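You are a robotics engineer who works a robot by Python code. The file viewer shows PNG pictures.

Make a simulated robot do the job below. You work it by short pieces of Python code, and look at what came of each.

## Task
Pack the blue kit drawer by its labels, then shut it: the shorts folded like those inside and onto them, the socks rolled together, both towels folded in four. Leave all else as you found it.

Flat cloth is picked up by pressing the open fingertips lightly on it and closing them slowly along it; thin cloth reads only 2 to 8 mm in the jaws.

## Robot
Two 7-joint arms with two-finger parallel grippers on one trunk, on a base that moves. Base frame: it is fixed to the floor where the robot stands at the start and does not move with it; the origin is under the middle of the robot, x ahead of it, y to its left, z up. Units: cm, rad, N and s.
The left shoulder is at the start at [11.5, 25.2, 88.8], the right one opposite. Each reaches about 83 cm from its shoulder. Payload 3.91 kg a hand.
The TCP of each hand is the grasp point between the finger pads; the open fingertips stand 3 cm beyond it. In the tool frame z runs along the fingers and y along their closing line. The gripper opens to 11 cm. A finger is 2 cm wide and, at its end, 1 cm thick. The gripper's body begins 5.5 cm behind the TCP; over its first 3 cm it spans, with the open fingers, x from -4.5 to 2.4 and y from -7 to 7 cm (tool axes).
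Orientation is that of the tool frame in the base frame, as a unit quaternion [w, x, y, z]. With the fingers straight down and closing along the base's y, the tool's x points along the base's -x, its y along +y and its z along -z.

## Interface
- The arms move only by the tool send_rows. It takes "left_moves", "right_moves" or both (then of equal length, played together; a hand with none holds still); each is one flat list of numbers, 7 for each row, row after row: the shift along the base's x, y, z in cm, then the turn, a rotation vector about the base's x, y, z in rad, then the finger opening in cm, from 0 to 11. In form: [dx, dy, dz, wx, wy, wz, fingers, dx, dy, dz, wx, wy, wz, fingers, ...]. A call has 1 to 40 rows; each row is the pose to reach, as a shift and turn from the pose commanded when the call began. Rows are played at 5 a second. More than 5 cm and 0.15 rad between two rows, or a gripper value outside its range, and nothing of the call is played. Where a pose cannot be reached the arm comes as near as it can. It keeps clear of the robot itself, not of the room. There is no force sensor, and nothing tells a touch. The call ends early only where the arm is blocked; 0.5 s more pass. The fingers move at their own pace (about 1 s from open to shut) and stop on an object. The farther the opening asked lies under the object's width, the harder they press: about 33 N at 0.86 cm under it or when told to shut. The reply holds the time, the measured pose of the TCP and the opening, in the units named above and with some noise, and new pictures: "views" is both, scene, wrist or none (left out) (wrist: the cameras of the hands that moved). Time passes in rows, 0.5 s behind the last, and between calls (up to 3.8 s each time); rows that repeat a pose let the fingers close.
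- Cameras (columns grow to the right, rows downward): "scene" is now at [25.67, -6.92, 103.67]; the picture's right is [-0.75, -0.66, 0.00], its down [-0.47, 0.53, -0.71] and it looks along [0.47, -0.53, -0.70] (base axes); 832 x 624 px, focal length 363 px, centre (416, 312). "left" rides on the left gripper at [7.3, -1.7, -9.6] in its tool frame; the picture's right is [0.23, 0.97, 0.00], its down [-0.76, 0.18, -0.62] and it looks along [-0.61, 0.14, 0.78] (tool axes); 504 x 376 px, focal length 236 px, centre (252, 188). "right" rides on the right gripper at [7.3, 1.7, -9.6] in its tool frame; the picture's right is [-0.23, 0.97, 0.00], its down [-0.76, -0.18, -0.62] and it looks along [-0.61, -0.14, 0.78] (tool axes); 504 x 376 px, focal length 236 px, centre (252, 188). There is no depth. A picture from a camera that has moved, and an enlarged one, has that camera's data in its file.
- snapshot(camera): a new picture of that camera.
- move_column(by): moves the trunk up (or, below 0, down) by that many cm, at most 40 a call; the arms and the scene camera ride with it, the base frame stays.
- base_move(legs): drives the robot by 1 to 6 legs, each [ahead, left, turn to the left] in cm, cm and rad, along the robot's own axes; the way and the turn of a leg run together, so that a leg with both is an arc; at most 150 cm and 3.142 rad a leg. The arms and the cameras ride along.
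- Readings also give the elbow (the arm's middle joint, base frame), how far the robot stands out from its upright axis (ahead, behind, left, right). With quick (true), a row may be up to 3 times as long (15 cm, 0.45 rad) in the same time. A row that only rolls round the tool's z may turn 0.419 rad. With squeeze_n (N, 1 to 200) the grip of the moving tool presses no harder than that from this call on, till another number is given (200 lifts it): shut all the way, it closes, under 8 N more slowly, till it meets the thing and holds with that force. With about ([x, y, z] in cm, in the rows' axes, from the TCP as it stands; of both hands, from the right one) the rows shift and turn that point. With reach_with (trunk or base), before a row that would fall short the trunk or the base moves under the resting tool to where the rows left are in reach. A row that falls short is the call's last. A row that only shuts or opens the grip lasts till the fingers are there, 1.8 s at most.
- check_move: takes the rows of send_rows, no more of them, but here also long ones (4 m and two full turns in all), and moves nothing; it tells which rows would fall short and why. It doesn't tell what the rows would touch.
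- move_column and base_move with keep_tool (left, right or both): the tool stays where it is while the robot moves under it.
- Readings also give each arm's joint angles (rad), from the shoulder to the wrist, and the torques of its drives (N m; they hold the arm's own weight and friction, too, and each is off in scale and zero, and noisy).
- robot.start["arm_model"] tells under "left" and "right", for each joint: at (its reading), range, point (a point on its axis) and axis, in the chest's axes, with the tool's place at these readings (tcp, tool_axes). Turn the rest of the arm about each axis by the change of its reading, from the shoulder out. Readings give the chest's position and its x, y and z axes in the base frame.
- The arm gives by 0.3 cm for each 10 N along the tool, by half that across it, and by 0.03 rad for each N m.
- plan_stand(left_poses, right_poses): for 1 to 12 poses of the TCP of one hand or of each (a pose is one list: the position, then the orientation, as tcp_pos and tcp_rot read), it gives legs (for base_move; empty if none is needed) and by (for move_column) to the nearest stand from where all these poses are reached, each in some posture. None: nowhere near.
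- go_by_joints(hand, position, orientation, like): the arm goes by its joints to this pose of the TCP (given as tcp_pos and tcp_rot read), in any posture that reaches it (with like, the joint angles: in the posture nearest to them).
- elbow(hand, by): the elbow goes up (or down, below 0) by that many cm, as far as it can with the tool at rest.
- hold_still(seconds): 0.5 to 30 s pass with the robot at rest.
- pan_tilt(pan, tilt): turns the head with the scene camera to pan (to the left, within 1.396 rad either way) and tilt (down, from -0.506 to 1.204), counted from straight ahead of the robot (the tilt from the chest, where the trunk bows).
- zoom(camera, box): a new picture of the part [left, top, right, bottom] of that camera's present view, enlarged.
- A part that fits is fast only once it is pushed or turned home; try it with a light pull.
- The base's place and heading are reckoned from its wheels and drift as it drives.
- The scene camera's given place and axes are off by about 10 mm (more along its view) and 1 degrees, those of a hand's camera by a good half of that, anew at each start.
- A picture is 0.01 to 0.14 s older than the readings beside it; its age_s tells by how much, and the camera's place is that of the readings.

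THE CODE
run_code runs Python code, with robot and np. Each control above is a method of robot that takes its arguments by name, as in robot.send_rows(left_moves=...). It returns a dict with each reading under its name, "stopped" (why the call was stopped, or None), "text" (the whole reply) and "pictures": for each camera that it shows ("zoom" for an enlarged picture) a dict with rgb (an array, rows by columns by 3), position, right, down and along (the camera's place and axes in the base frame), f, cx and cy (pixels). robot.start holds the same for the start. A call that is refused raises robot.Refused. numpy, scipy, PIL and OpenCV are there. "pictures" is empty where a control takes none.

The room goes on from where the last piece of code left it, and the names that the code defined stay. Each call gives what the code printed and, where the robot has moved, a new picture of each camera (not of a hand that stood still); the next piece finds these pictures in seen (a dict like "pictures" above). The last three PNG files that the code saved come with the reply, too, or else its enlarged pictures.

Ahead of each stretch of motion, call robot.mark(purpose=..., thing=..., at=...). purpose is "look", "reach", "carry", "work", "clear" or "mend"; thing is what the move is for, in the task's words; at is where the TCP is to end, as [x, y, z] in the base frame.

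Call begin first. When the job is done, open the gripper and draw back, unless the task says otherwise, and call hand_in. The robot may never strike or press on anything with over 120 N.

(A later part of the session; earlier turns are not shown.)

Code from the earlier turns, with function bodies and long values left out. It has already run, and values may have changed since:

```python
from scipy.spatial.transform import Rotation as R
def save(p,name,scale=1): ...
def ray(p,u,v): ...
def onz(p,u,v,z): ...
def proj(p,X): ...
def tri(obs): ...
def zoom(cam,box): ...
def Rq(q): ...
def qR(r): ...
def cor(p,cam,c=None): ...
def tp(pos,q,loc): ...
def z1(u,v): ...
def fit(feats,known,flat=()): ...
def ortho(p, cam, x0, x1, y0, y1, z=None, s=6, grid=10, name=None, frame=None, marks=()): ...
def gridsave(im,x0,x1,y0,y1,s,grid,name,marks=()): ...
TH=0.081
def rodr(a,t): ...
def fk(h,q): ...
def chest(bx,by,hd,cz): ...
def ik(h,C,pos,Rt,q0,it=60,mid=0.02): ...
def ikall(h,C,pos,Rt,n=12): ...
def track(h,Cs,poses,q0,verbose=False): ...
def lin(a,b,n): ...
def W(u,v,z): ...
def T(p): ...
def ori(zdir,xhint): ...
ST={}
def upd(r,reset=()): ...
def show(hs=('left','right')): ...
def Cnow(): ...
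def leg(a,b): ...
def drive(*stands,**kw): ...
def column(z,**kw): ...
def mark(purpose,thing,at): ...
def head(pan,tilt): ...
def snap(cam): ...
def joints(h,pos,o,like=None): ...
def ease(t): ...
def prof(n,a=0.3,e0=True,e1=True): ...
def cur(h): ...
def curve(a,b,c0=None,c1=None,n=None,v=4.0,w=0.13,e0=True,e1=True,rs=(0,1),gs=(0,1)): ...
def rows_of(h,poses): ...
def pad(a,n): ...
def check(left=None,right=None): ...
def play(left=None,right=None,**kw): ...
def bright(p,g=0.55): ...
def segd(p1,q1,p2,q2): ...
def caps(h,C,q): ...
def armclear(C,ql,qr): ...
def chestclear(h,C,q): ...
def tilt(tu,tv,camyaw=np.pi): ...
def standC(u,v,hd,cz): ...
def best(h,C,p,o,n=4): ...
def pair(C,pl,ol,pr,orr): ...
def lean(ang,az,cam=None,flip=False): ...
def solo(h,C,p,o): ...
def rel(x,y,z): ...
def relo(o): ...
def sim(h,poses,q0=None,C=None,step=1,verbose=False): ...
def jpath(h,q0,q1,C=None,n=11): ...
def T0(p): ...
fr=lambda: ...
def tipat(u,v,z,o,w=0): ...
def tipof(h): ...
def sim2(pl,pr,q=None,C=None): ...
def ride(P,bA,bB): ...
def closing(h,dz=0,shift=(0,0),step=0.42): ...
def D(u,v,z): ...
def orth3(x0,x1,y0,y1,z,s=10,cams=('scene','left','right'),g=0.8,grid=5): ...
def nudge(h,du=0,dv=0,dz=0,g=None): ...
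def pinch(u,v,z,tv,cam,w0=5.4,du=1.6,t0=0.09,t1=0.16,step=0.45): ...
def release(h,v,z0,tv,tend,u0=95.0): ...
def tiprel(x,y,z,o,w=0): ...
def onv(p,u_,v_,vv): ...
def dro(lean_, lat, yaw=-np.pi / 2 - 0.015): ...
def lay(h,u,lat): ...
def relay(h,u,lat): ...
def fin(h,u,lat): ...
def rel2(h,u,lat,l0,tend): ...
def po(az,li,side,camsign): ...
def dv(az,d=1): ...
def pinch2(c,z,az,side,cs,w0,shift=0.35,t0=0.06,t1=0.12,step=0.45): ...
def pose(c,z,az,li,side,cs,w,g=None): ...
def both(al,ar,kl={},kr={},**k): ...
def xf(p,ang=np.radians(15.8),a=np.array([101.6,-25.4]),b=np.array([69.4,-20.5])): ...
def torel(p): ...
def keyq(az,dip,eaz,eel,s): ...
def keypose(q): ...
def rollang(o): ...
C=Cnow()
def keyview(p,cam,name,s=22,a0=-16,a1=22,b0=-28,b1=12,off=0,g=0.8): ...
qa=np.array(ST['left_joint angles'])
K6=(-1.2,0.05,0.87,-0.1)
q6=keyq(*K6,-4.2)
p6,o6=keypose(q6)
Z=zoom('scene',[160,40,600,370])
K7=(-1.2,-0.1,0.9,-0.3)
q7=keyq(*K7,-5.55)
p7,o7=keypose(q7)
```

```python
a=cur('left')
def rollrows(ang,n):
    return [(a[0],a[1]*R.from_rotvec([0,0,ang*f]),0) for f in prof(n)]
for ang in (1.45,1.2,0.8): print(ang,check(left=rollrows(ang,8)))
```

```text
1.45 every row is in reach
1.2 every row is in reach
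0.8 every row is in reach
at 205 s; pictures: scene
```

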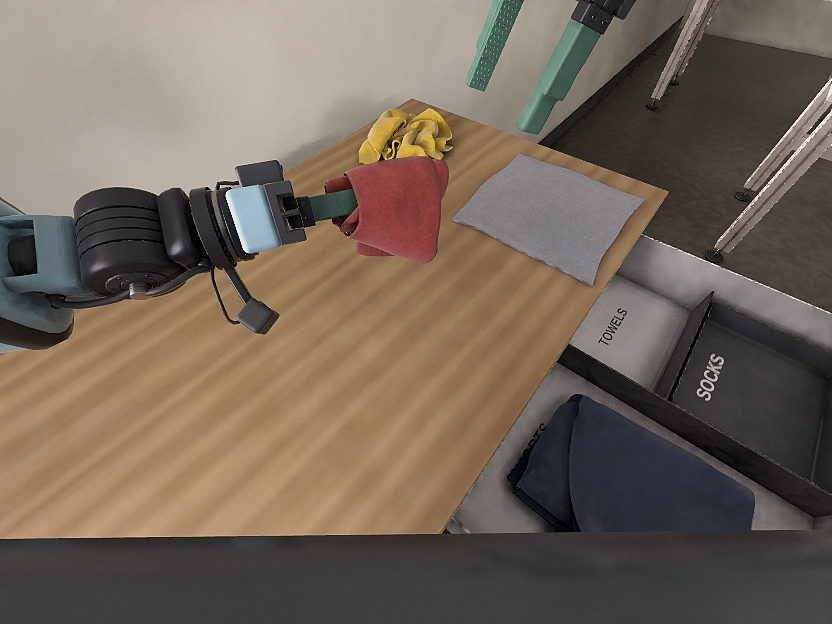

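```python
play(left=rollrows(1.2,8)); show(['left'])
Z=zoom('scene',[160,40,600,370]); keyview(Z,'scene','k1.png'); save(zoom('scene',[250,90,490,330]),'z1.png')
```

```text
left T [ 69.71 -43.24 106.24] cmd-meas [ 0.03  0.01 -0.07] rot 0.004 w 0.41 q [ 1.9   0.95 -1.56  2.15 -2.67 -0.   -2.73] tq [12.88  0.98  8.72 -0.34  0.05 -0.97 -0.28] elb [ 92.2    1.14 108.99]
base [35.07 -8.74] -0.899 chest z 113.43 t 206.7 out [62.0, 30.0, 57.0, 44.0]
at 208 s; pictures: scene, left, k1.png, z1.png
```

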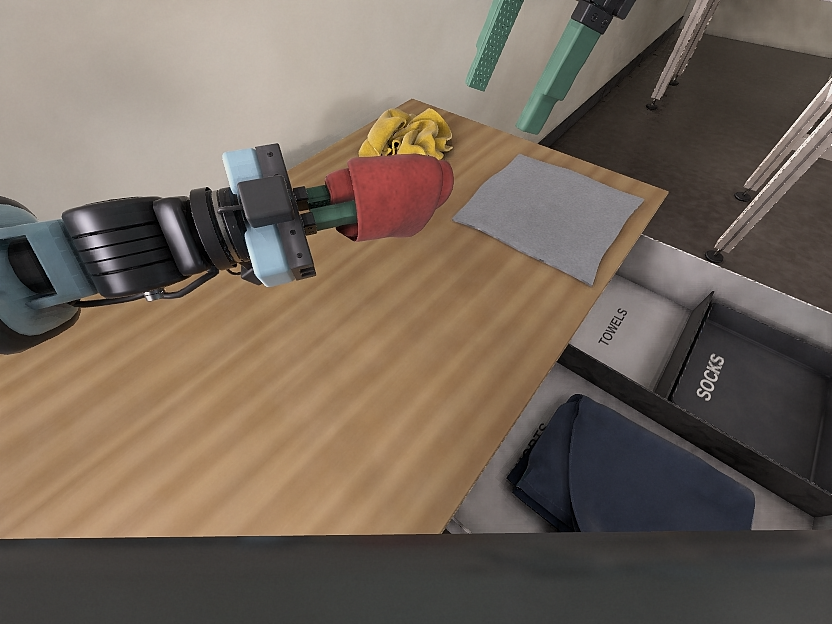

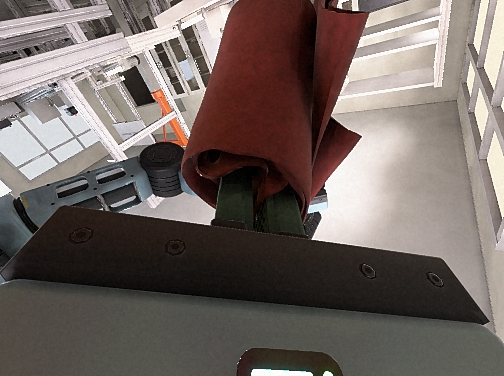

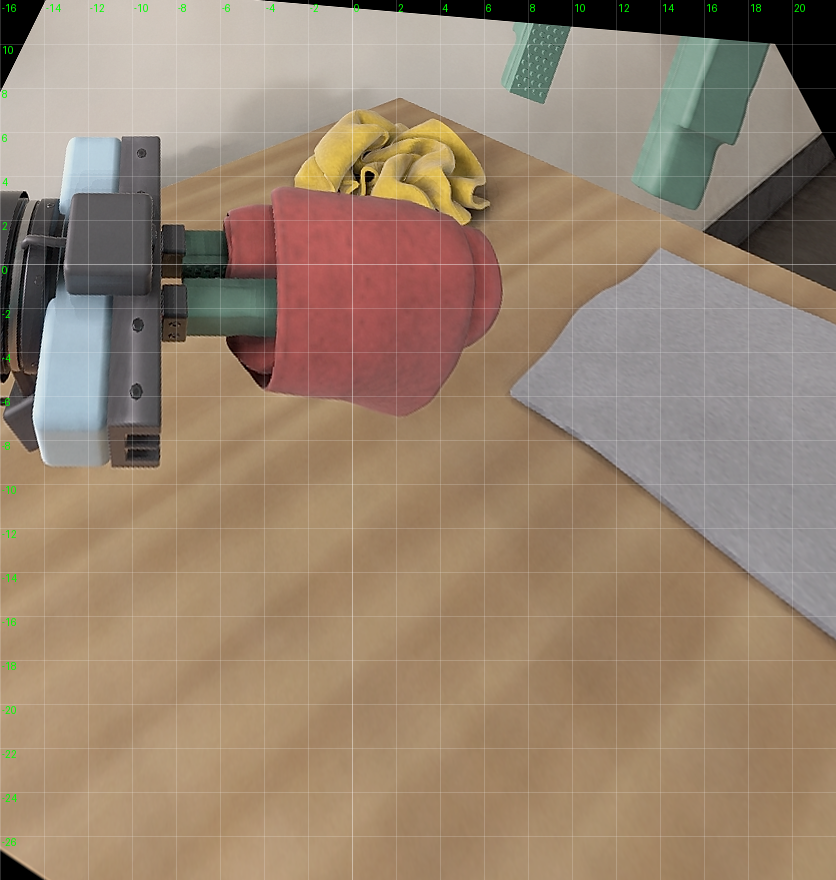

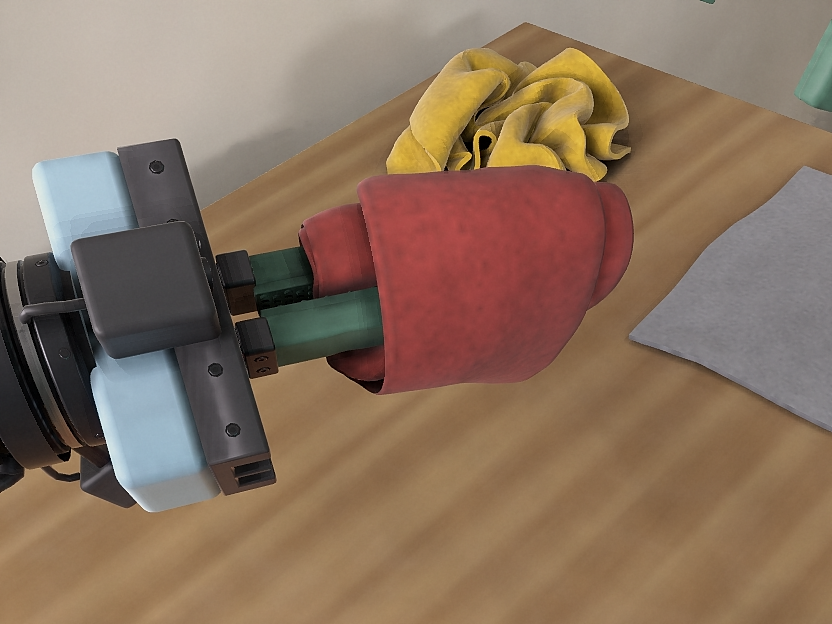

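```python
pk=np.array(ST['left_tcp_pos']); dk=Rq(ST['left_tcp_rot']).apply([0,0,1]); azk=np.arctan2(dk[1],dk[0])-TH; azf=azk+np.pi/2
def kp(a_,b_,far=0):
    t=T(pk+(3+a_)*dk); return t[:2]+dv(azf,far),t[2]+b_
c_,z_=kp(3.4,6.5,0.5); hov=pose(c_,z_,azf,0,0.18,1,11)
pr=curve(cur('right'),hov,c0=D(0,0,1),v=3); t=check(right=pr); print(t); qa=sim('right',pr); print([round(float(armclear(C,np.array(ST['left_joint angles']),x)),1) for x in qa])
if 'every row' in t:
    mark('reach','socks',hov[0]); play(right=pr); show(['right'])
    Hr=snap('right'); save(bright(Hr),'z1.png',1.8)
    pts=[proj(cor(Hr,'right'),W(*kp(a_,0,f)[0],kp(a_,0)[1]))*1.8 for a_,f in ((0,0),(0,5),(0,-5),(5,0),(-5,0))]; print(np.array(pts))
```

```text
every row is in reach
right err 0.00 margin 0.31 chest 16.8 end [ 2.49  0.21 -1.55  1.26  2.08 -1.67  2.32]
[9.2, 7.2, 5.5, 4.8, 4.8]
right T [ 66.6  -49.41 115.57] cmd-meas [ 0.02 -0.05  0.01] rot 0.007 w 11.0 q [ 2.36  0.2  -1.35  1.26  1.91 -1.79  2.38] tq [23.59  2.36  7.93 -0.04  0.21  0.13 -0.08] elb [ 36.35 -56.33 123.09]
base [35.07 -8.74] -0.899 chest z 113.45 t 208.7 out [59.0, 30.0, 57.0, 36.0]
[[421.76 160.06]
 [540.48 130.42]
 [312.02 187.47]
 [449.34 269.04]
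 [385.38  16.34]]
at 209 s; pictures: scene, right, z1.png
```

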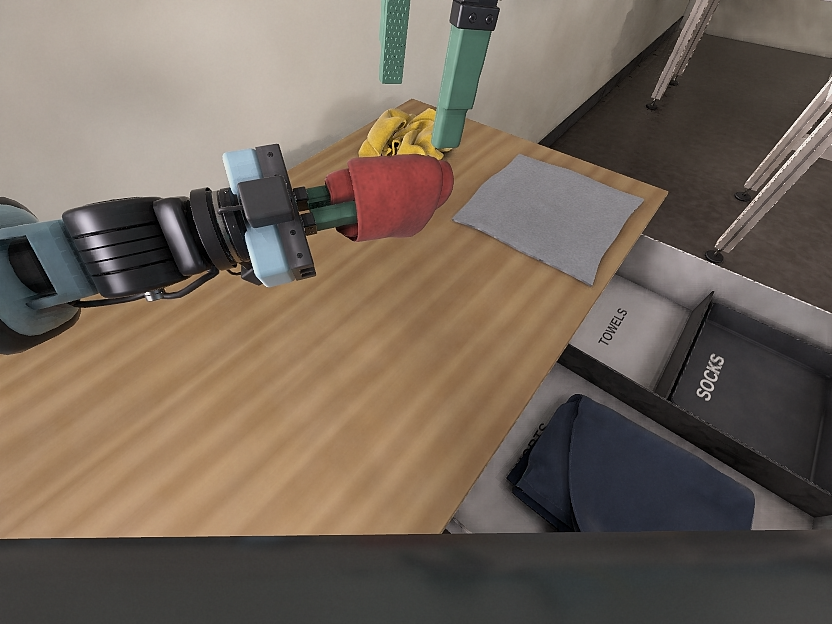

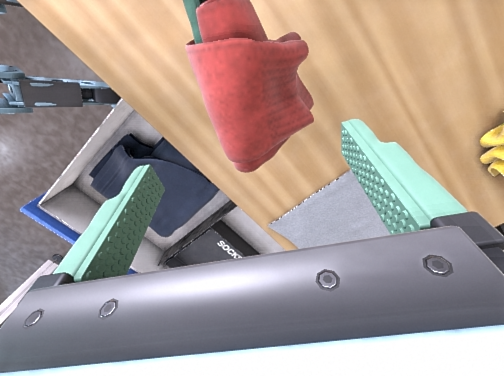

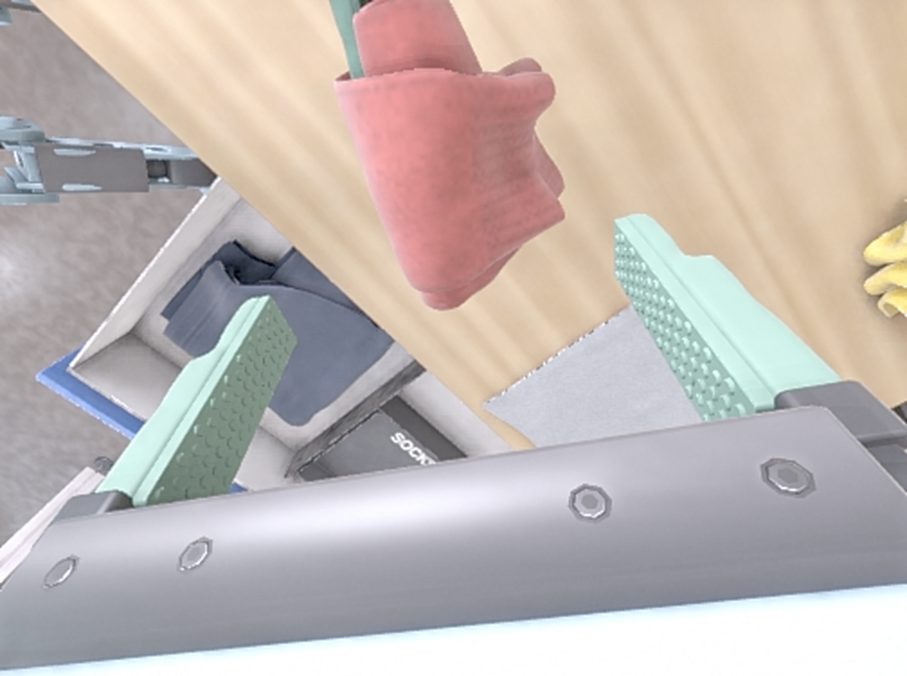

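```python
Hl=snap('left'); cl=cor(Hl,'left'); cr=cor(Hr,'right'); nf=np.r_[dv(azf+TH),0]
def kc(X): d_=X-(pk+3*dk); return np.array([d_@dk,d_@nf,d_@np.cross(dk,nf)])
print(np.cross(dk,nf))
for l_,r_ in (((362,136),(553,88)),((362,136),(535,62)),((367,12),(565,215)),((367,12),(565,190))):
    X,e=tri([(cl,*l_),(cr,r_[0]/1.8,r_[1]/1.8)]); print(kc(X),e)
save(bright(zoom('left',[150,0,420,240]),0.5),'z1.png',1.8); save(bright(zoom('right',[160,0,380,190]),1.3),'z2.png',1.8)
```

```text
[-0.02 -0.04  1.  ]
[-1.43  5.83 -0.13] [array([-3.6, -0.1]), array([ 2.1, -1.6])]
[-2.46  5.41 -0.81] [array([-5.2, -0.1]), array([ 2.7, -2.2])]
[ 4.61  7.47 -4.55] [array([-21.8,   5.9]), array([10.9, -6.6])]
[ 3.43  7.34 -4.72] [array([-17.3,   4.2]), array([ 8.2, -5.1])]
at 209 s; pictures: z1.png, z2.png
```

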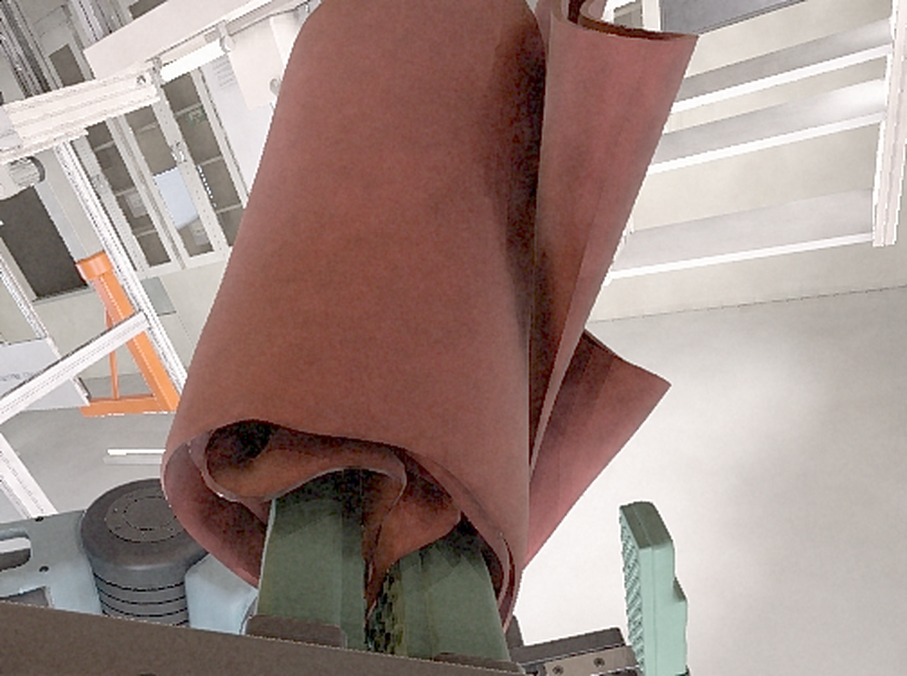

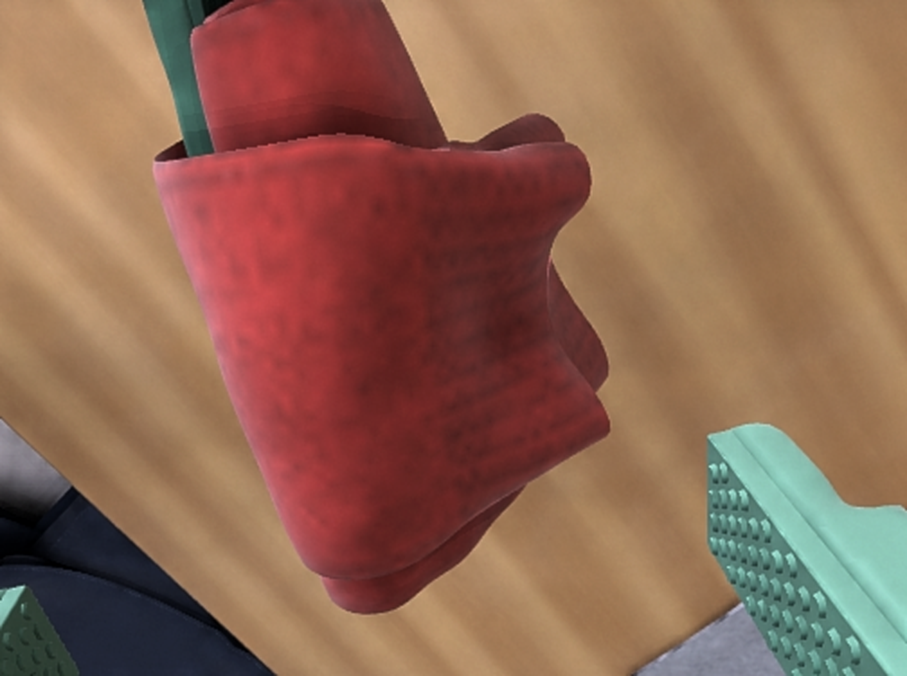

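```python
c_,z_=kp(1.5,-3.3,1.1); g1=pose(c_,z_,azf,0,0.12,1,11)
c2,_=kp(1.5,-3.3,0.1); g2=pose(c2,z_,azf,0,0.12,1,11,0)
pr=curve(cur('right'),g1,v=2); cl_=curve(g1,g2,n=12,e0=False,e1=False)+[g2,g2]
t=check(right=pr+cl_); print(t); qa=sim('right',pr); print([round(float(armclear(C,np.array(ST['left_joint angles']),x)),1) for x in qa])
if 'every row' in t:
    mark('reach','socks',g2[0]); play(right=pr); play(right=cl_); show()
    Z=zoom('scene',[160,40,600,370]); keyview(Z,'scene','k1.png'); save(bright(snap('left'),0.6),'z1.png',1.8)
```

```text
every row is in reach
right err 0.00 margin 0.32 chest 16.3 end [ 2.36  0.19 -1.63  1.38  1.95 -1.53  2.4 ]
[4.1, 2.8, 1.3, -0.0, -0.8, -0.8, -0.9, -0.9]
left T [ 69.92 -43.06 106.22] cmd-meas [-0.16 -0.19 -0.05] rot 0.011 w 0.48 q [ 1.9   0.96 -1.56  2.15 -2.67  0.   -2.73] tq [12.83 -2.02  9.62  0.43 -0.23 -1.3  -0.6 ] elb [ 92.22   1.35 109.11]
right T [ 67.19 -47.64 105.79] cmd-meas [0.13 0.18 0.04] rot 0.01 w 1.63 q [ 2.23  0.21 -1.44  1.45  1.79 -1.66  2.48] tq [24.65 -2.85 10.28  0.38  0.72  0.91 -0.14] elb [ 36.77 -57.36 118.59]
base [35.07 -8.74] -0.899 chest z 113.41 t 216.0 out [57.0, 30.0, 57.0, 36.0]
at 216 s; pictures: scene, right, k1.png, z1.png
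```

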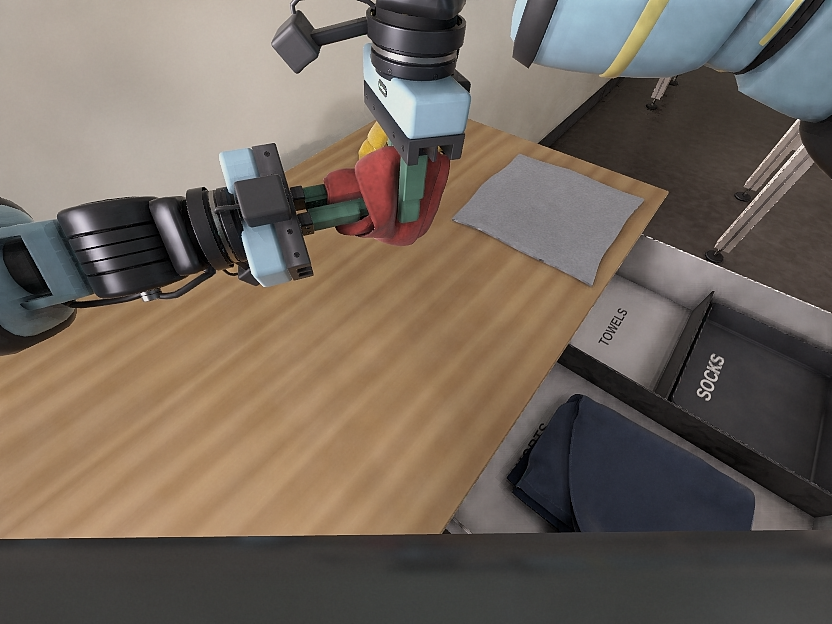

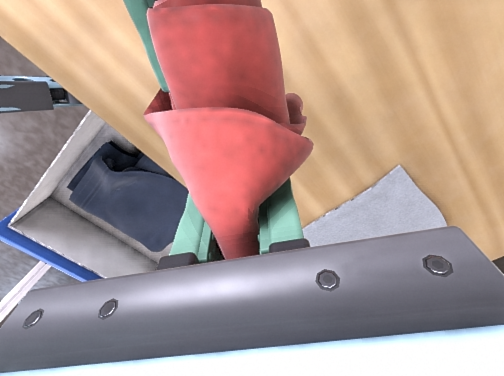

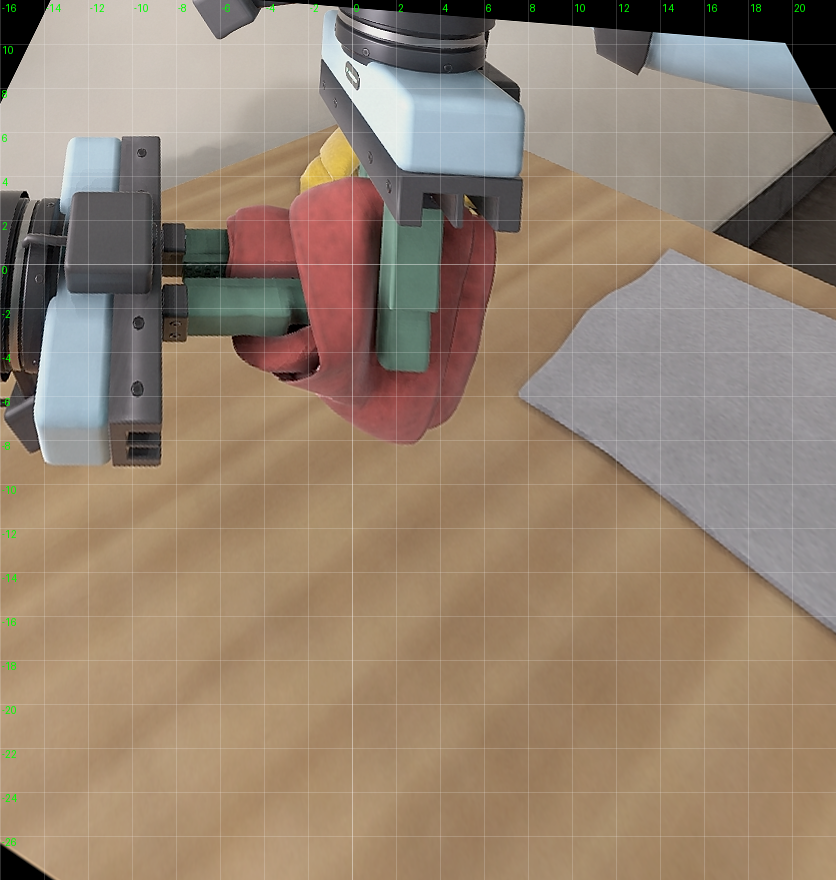

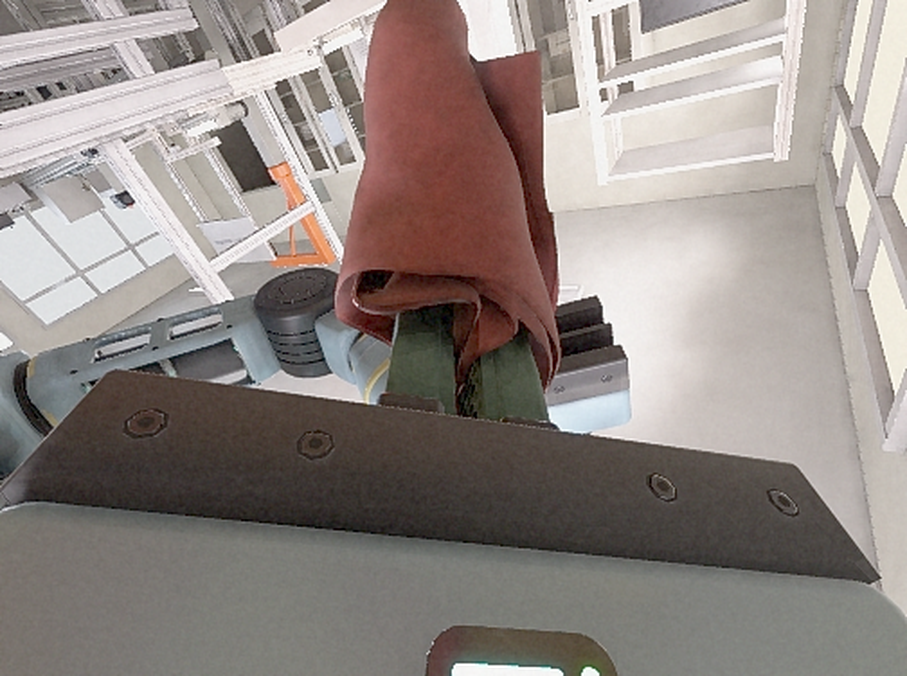

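```python
a=cur('left'); b=cur('right'); e=(b[0]+8.5*dk,b[1],0)
pr=[b,b]+curve(b,e,v=1.2); pl=[(a[0],a[1],1.0)]*len(pr)
t=check(left=pl,right=pr); print(t)
if 'every row' in t:
    mark('work','socks',e[0]); play(left=pl,right=pr); show()
    Z=zoom('scene',[200,40,640,370]); keyview(Z,'scene','k1.png'); save(bright(snap('left'),0.6),'z1.png',1.8)
```

```text
every row is in reach
left T [ 69.75 -43.24 106.23] cmd-meas [-0.01  0.   -0.06] rot 0.002 w 0.94 q [ 1.9   0.95 -1.56  2.15 -2.67 -0.01 -2.73] tq [13.21  0.52  9.05 -0.33  0.16 -0.94 -0.2 ] elb [ 92.21   1.15 109.1 ]
right T [ 63.01 -54.76 105.51] cmd-meas [ 0.01 -0.03 -0.06] rot 0.005 w 1.31 q [ 2.21  0.38 -1.45  1.47  1.78 -1.68  2.33] tq [25.33 -0.32  8.75 -0.01  0.12  0.05  0.  ] elb [ 31.74 -60.08 118.  ]
base [35.07 -8.74] -0.899 chest z 113.5 t 219.5 out [60.0, 30.0, 57.0, 42.0]
at 220 s; pictures: scene, right, left, k1.png, z1.png
```

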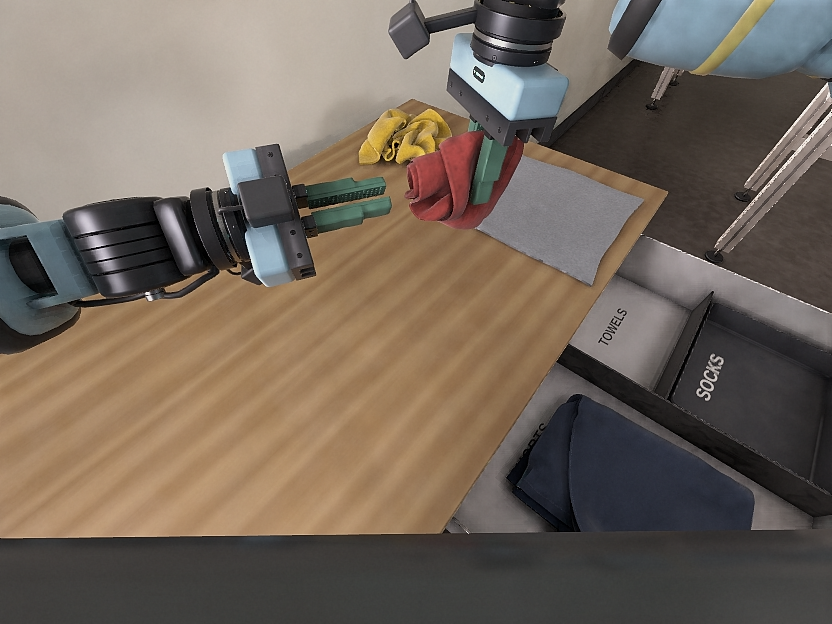

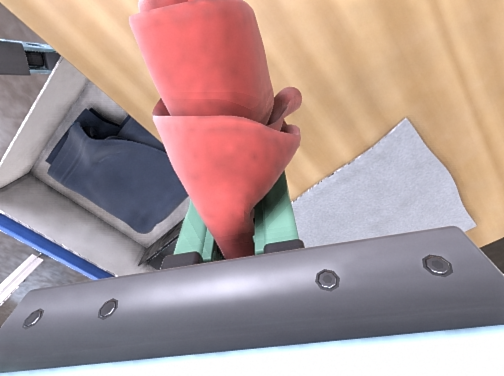

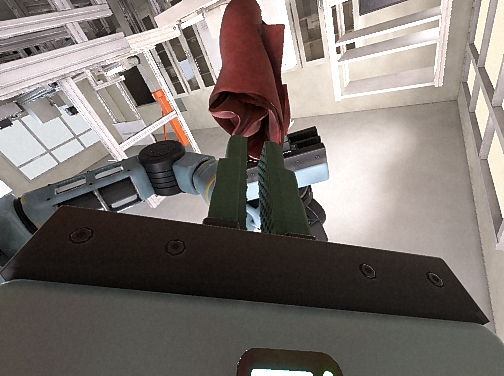

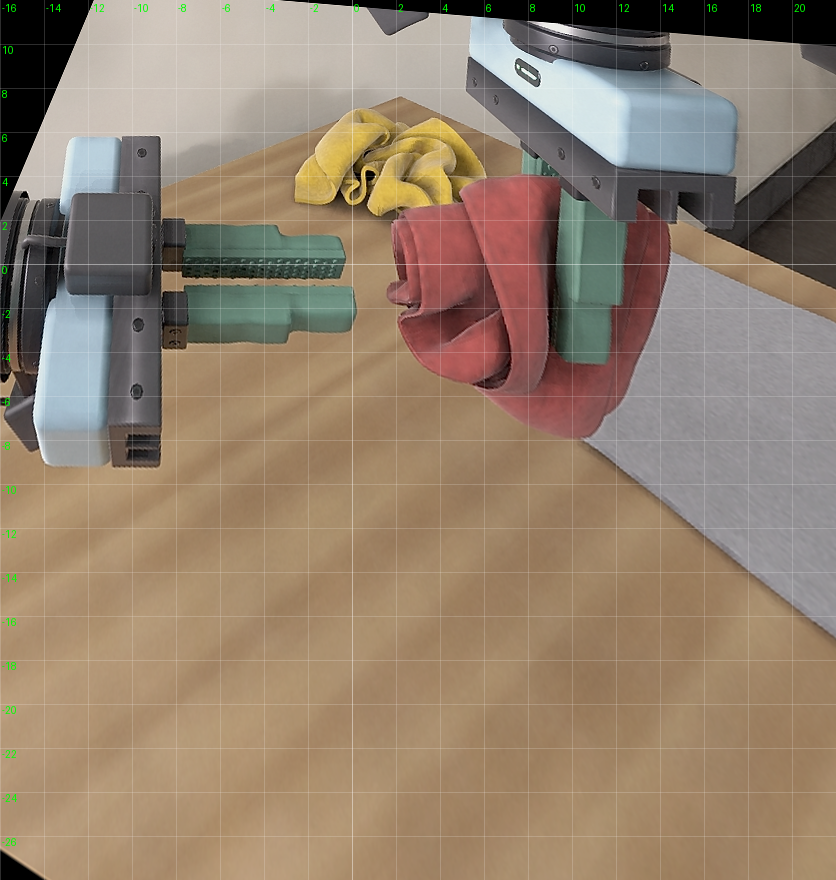

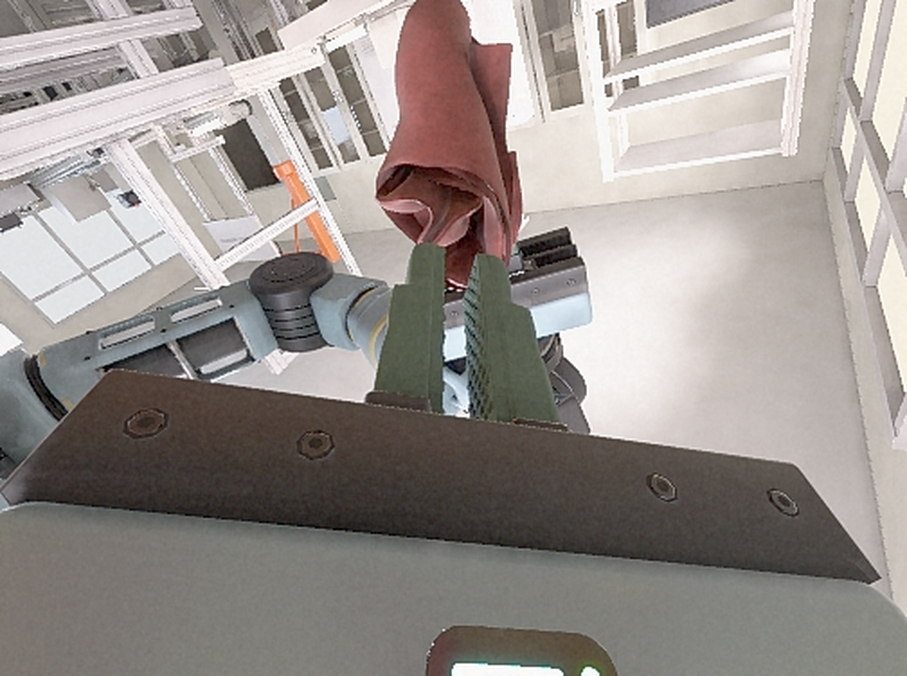

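```python
S16=head(-0.55,0.95); ortho(bright(S16,0.6),'scene',-5,60,-105,-55,z=61.3,s=14,grid=5,name='o1.png',frame=fr())
e1=pose((20.5,-77),66.0,np.pi,-0.6,0.1,1,0,0); m1=pose((19,-77),78.0,np.pi,-0.35,0.1,1,0,0)
def slerp_path(a,b,yaw,**k):
    """like curve, but the turn goes round the upright axis by the given signed yaw"""
    P=curve(a,(b[0],a[1],b[2]),**k); n=len(P); Y=R.from_euler('z',yaw); rv=((Y.inv()*b[1])*a[1].inv()).as_rotvec()
    return [(p,R.from_euler('z',yaw*f)*R.from_rotvec(rv*f)*a[1],g_) for (p,_,g_),f in zip(P,prof(n,e0=k.get('e0',True),e1=k.get('e1',True)))]
pr=slerp_path(cur('right'),m1,-np.pi-azf,c0=D(-14,-8,0),c1=D(3,1,16),n=26,e1=False)+curve(m1,e1,n=7,e0=False)
qa=sim('right',pr); print(check(right=pr))
print([(T(a_).round(1),T(b_).round(1)) for a_,b_,r_ in caps('right',Cnow(),qa[-1])[1:5]])
```

```text
right err 21.86 margin 0.00 chest 19.2 end [ 1.29  1.37 -1.6   1.29  2.59 -0.56  2.95]
right hand would fall short: row 16, 17, 18, 19, 20, 21, 22, 23, 24, 25, 26, 27, 28, 29, 30, 31, 32, 33 (row 16: joint 1, 3, 7 at its end (1 is at the shoulder); short by 2.5 cm and 0.122 rad; another posture of the arm reaches the last pose; with reach_with the robot looks for a place from which the rows are in reach)
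[(array([ -1.1, -54.8, 105.9]), array([  8.1, -74.9,  84.4])), (array([  8.1, -74.9,  84.4]), array([ 13.7, -75.9,  76.2])), (array([ 18.5, -74.8,  78.1]), array([ 10.2, -75.1,  72.5])), (array([ 13. , -82.7,  77.7]), array([ 12.4, -83.1,  78.6]))]
at 221 s; pictures: scene, o1.png
```

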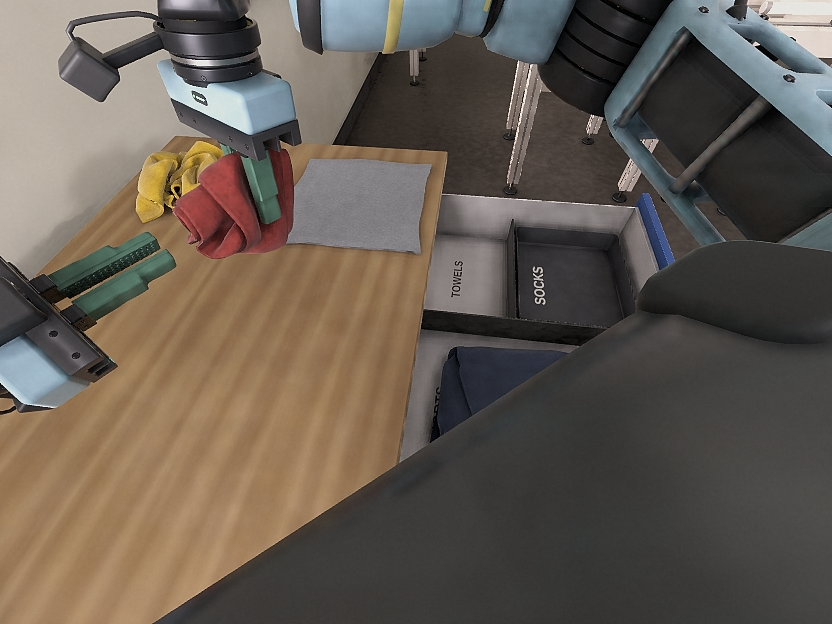

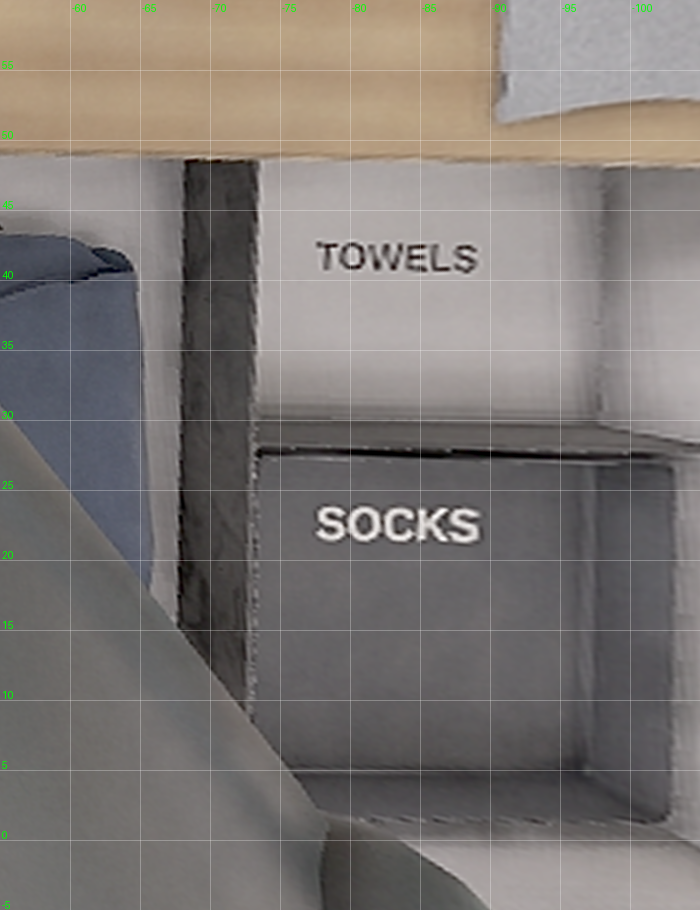

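```python
opts={}
for az,li,side,c_ in ((-np.pi,-0.45,-0.1,(19,-77)),(-np.pi,-0.5,0.0,(18,-78)),(-2.4,-0.5,0.0,(19,-76)),(-np.pi/2,-0.3,0.0,(14,-75)),(-2.0,-0.45,0.1,(16,-75))):
    e1=pose(c_,66.0,az,li,side,1,0,0); m1=pose(np.array(c_)+dv(az,1.0),78.0,az,li*0.6,side,1,0,0)
    n=int(max(18,abs(az-azf)*10))
    pr=slerp_path(cur('right'),m1,az-azf,c0=D(-12,-10,0),c1=D(3,0,14),n=n,e1=False)+curve(m1,e1,n=7,e0=False)
    print(az,li,side); qa=sim('right',pr); print(check(right=pr)[:200]); opts[(round(az,1),li)]=pr
```

```text
-3.141592653589793 -0.45 -0.1
right err 19.20 margin 0.00 chest 19.2 end [ 1.78  1.25 -2.17  1.13  2.6  -0.78  3.  ]
right hand would fall short: row 16, 17, 18, 19, 20, 21, 22, 23, 24, 25, 26, 27, 28, 29, 30, 31, 32, 33 (row 16: joint 3, 7 at its end (1 is at the shoulder); short by 2.5 cm and 0.122 rad; another po
-3.141592653589793 -0.5 0.0
right err 18.91 margin 0.00 chest 19.2 end [ 1.55  1.32 -1.88  1.15  2.55 -0.72  3.  ]
right hand would fall short: row 16, 17, 18, 19, 20, 21, 22, 23, 24, 25, 26, 27, 28, 29, 30, 31, 32, 33 (row 16: joint 3, 7 at its end (1 is at the shoulder); short by 1.7 cm and 0.087 rad; another po
-2.4 -0.5 0.0
right err 0.00 margin 0.09 chest 19.3 end [ 1.28  1.12 -1.3   0.86  2.11 -1.27  2.55]
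every row is in reach
-1.5707963267948966 -0.3 0.0
right err 0.00 margin 0.36 chest 19.3 end [ 1.33  1.19 -1.38  1.06  1.73 -1.29  2.03]
every row is in reach
-2.0 -0.45 0.1
right err 0.00 margin 0.40 chest 19.3 end [ 1.22  1.15 -1.22  0.89  1.99 -1.33  2.19]
every row is in reach
at 221 s; pictures: scene
```

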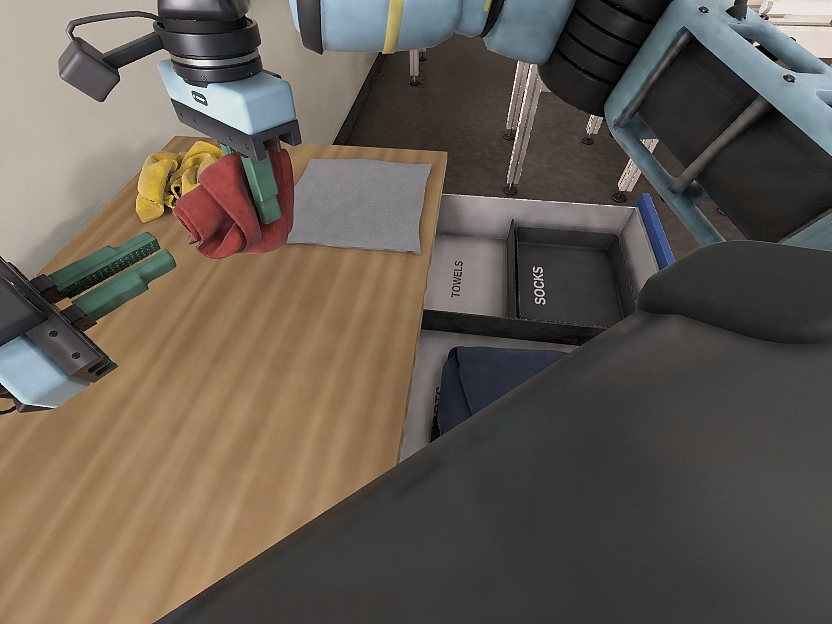

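```python
az,li,side,c_=0.0,-0.6,-0.1,(13.5,-83)
e1=pose(c_,66.0,az,li,side,1,0,0); m1=pose(np.array(c_)+dv(az,1.0),78.0,az,li*0.7,side,1,0,0)
pr=slerp_path(cur('right'),m1,az-azf,c0=D(-12,-10,0),c1=D(3,0,14),n=20,e1=False)+curve(m1,e1,n=8,e0=False)
qa=sim('right',pr); t=check(right=pr); print(t); print([(T(a_).round(1),T(b_).round(1)) for a_,b_,r_ in caps('right',Cnow(),qa[-1])[1:5]])
if 'every row' in t:
    mark('carry','socks',e1[0]); play(right=pr); show(['right']); print(tipof('right'))
    save(bright(zoom('scene',[480,180,680,350]),0.7),'z1.png')
```

```text
right err 0.00 margin 0.25 chest 19.2 end [ 1.47  0.96 -1.54  1.    1.01 -1.39  0.91]
every row is in reach
[(array([ 10.9, -59.4, 100.8]), array([ 25.9, -80.9,  84.4])), (array([ 25.9, -80.9,  84.4]), array([ 20.3, -81.9,  76.2])), (array([ 15.6, -82.8,  78.3]), array([ 23.9, -83.1,  72.7])), (array([ 20.6, -74.8,  76.4]), array([ 21.2, -74.2,  77.2]))]
right T [ 15.18 -82.72  68.83] cmd-meas [0.01 0.   0.01] rot 0.008 w 1.29 q [ 1.64  0.95 -1.86  1.    1.19 -1.29  0.97] tq [18.37  6.68  5.34 -0.62 -0.25 -0.37 -0.18] elb [ 11.96 -60.48 103.  ]
base [35.07 -8.74] -0.899 chest z 113.49 t 226.9 out [57.0, 30.0, 57.0, 65.0]
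[ 13.5  -83.01  66.26]
at 228 s; pictures: scene, right, z1.png
```

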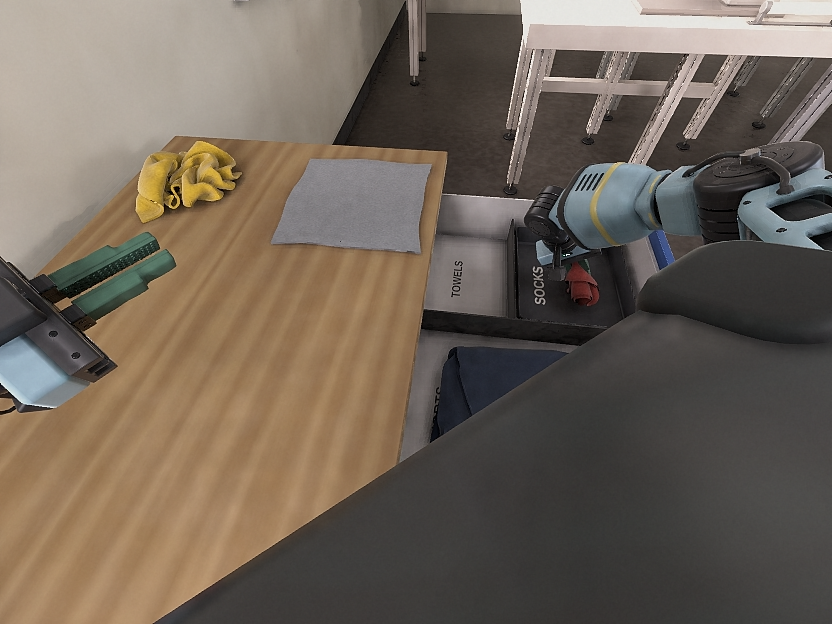

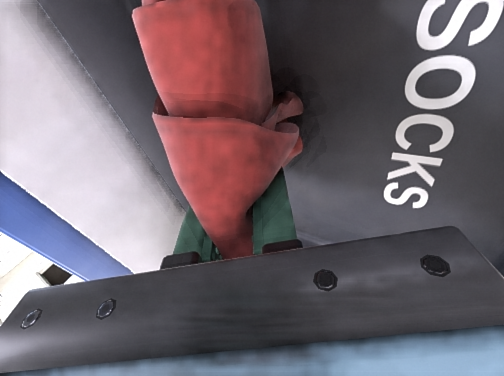

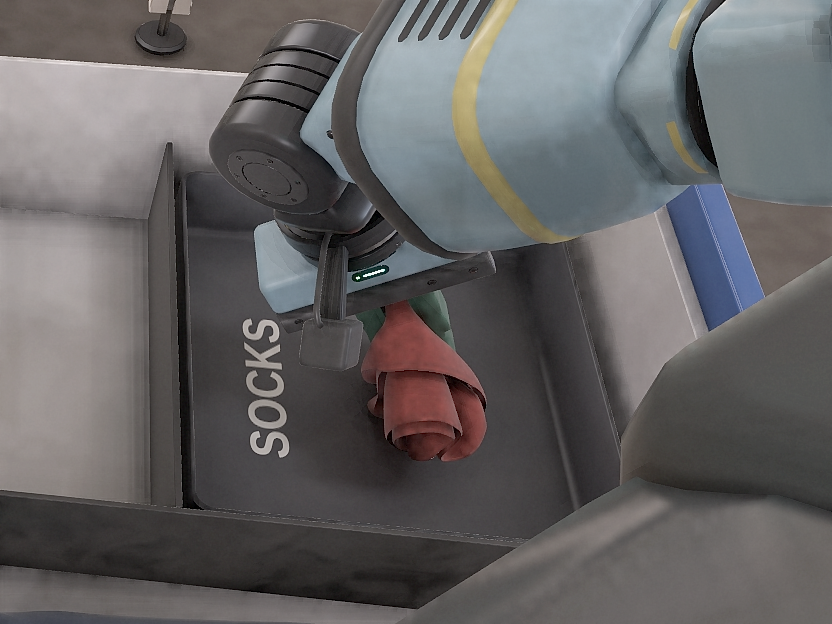

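```python
e2=pose((12.5,-81.5),64.0,az,-0.75,side,1,0,0); zd=e2[1].apply([0,0,1])
e3=(e2[0]+np.array([0,0,0.2]),e2[1],5.0); e4=(e3[0]-8*zd+D(0,-1,2),e2[1],6.5); e5=pose((24,-78),84,az,-0.2,-0.1,1,0,6.5)
pr=curve(cur('right'),e2,n=5)+curve(e2,e3,n=5,e0=False,e1=False)+curve(e3,e4,n=6,e1=False)+curve(e4,e5,n=7,e0=False,c0=D(2,0,4))
qa=sim('right',pr); t=check(right=pr); print(t)
for i in (9,15,18): print([(T(a_).round(1),T(b_).round(1)) for a_,b_,r_ in caps('right',Cnow(),qa[i])[2:5]])
if 'every row' in t:
    play(right=pr[:10]); mark('clear','socks',e5[0]); play(right=pr[10:]); show(['right'])
    save(bright(zoom('scene',[480,200,680,350]),0.7),'z1.png')
```

```text
right err 0.00 margin 0.36 chest 28.5 end [ 1.9   1.27 -1.58  1.66  1.33 -1.54  1.08]
every row is in reach
[(array([ 27.5, -79.5,  80.6]), array([ 20.7, -80.4,  73.4])), (array([ 16.4, -81.3,  76.1]), array([ 23.7, -81.7,  69.3])), (array([ 21.1, -73.4,  73.4]), array([ 21.8, -72.8,  74.1]))]
[(array([ 32.9, -79.8,  88.5]), array([ 26.1, -80.7,  81.2])), (array([ 21.8, -81.6,  83.9]), array([ 29.1, -82. ,  77.1])), (array([ 26.5, -73.6,  81.3]), array([ 27.2, -73. ,  81.9]))]
[(array([ 31.3, -78.3,  97.4]), array([ 26.6, -79.3,  88.6])), (array([ 21.7, -80.2,  90.2]), array([ 30.6, -80.5,  85.5])), (array([ 26.9, -72.2,  88.8]), array([ 27.4, -71.6,  89.7]))]
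right T [ 24.61 -77.69  87.2 ] cmd-meas [-0.01 -0.02 -0.08] rot 0.004 w 6.48 q [ 1.98  1.27 -1.69  1.66  1.35 -1.52  1.09] tq [15.48  1.23  8.59  0.45 -0.06 -0.14 -0.08] elb [  3.37 -58.56 111.32]
base [35.07 -8.74] -0.899 chest z 113.5 t 234.4 out [54.0, 30.0, 57.0, 62.0]
at 234 s; pictures: scene, right, z1.png
```

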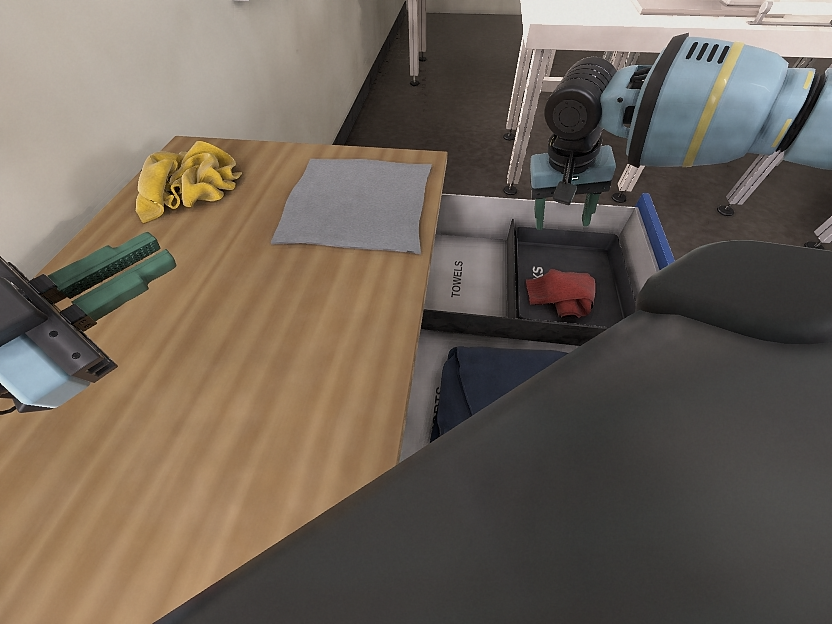

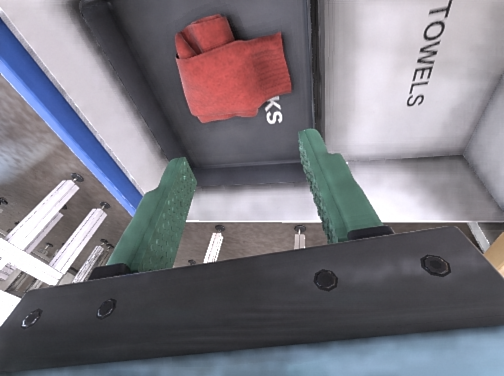

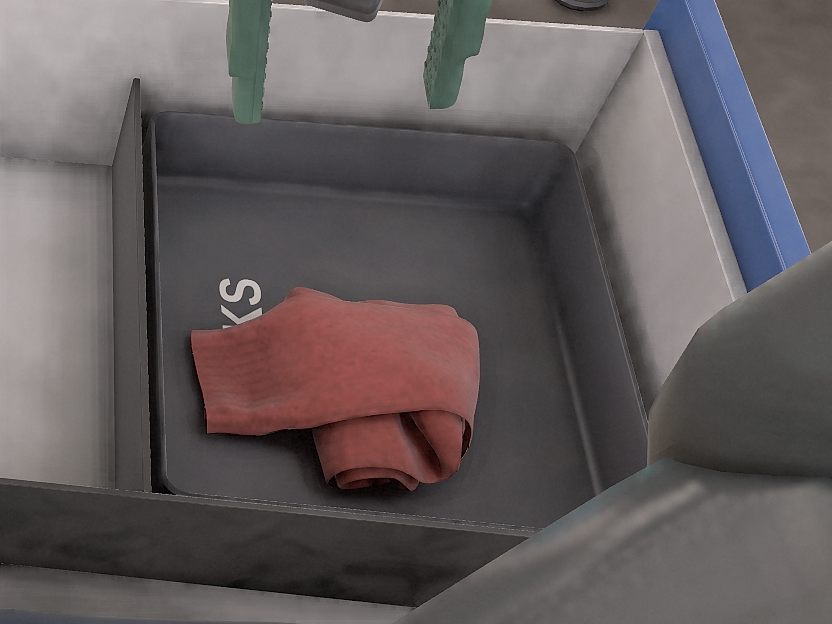

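```python
Zr=zoom('right',[150,0,330,135]); save(bright(Zr,0.8),'z1.png',2); Zs=zoom('scene',[510,250,620,333]); save(bright(Zs,0.7),'z2.png',1.2)
ortho(bright(Zr,0.8),'right',2,32,-95,-68,z=63,s=30,grid=2,name='o1.png',frame=fr())
```

```text
at 234 s; pictures: z1.png, z2.png, o1.png
```

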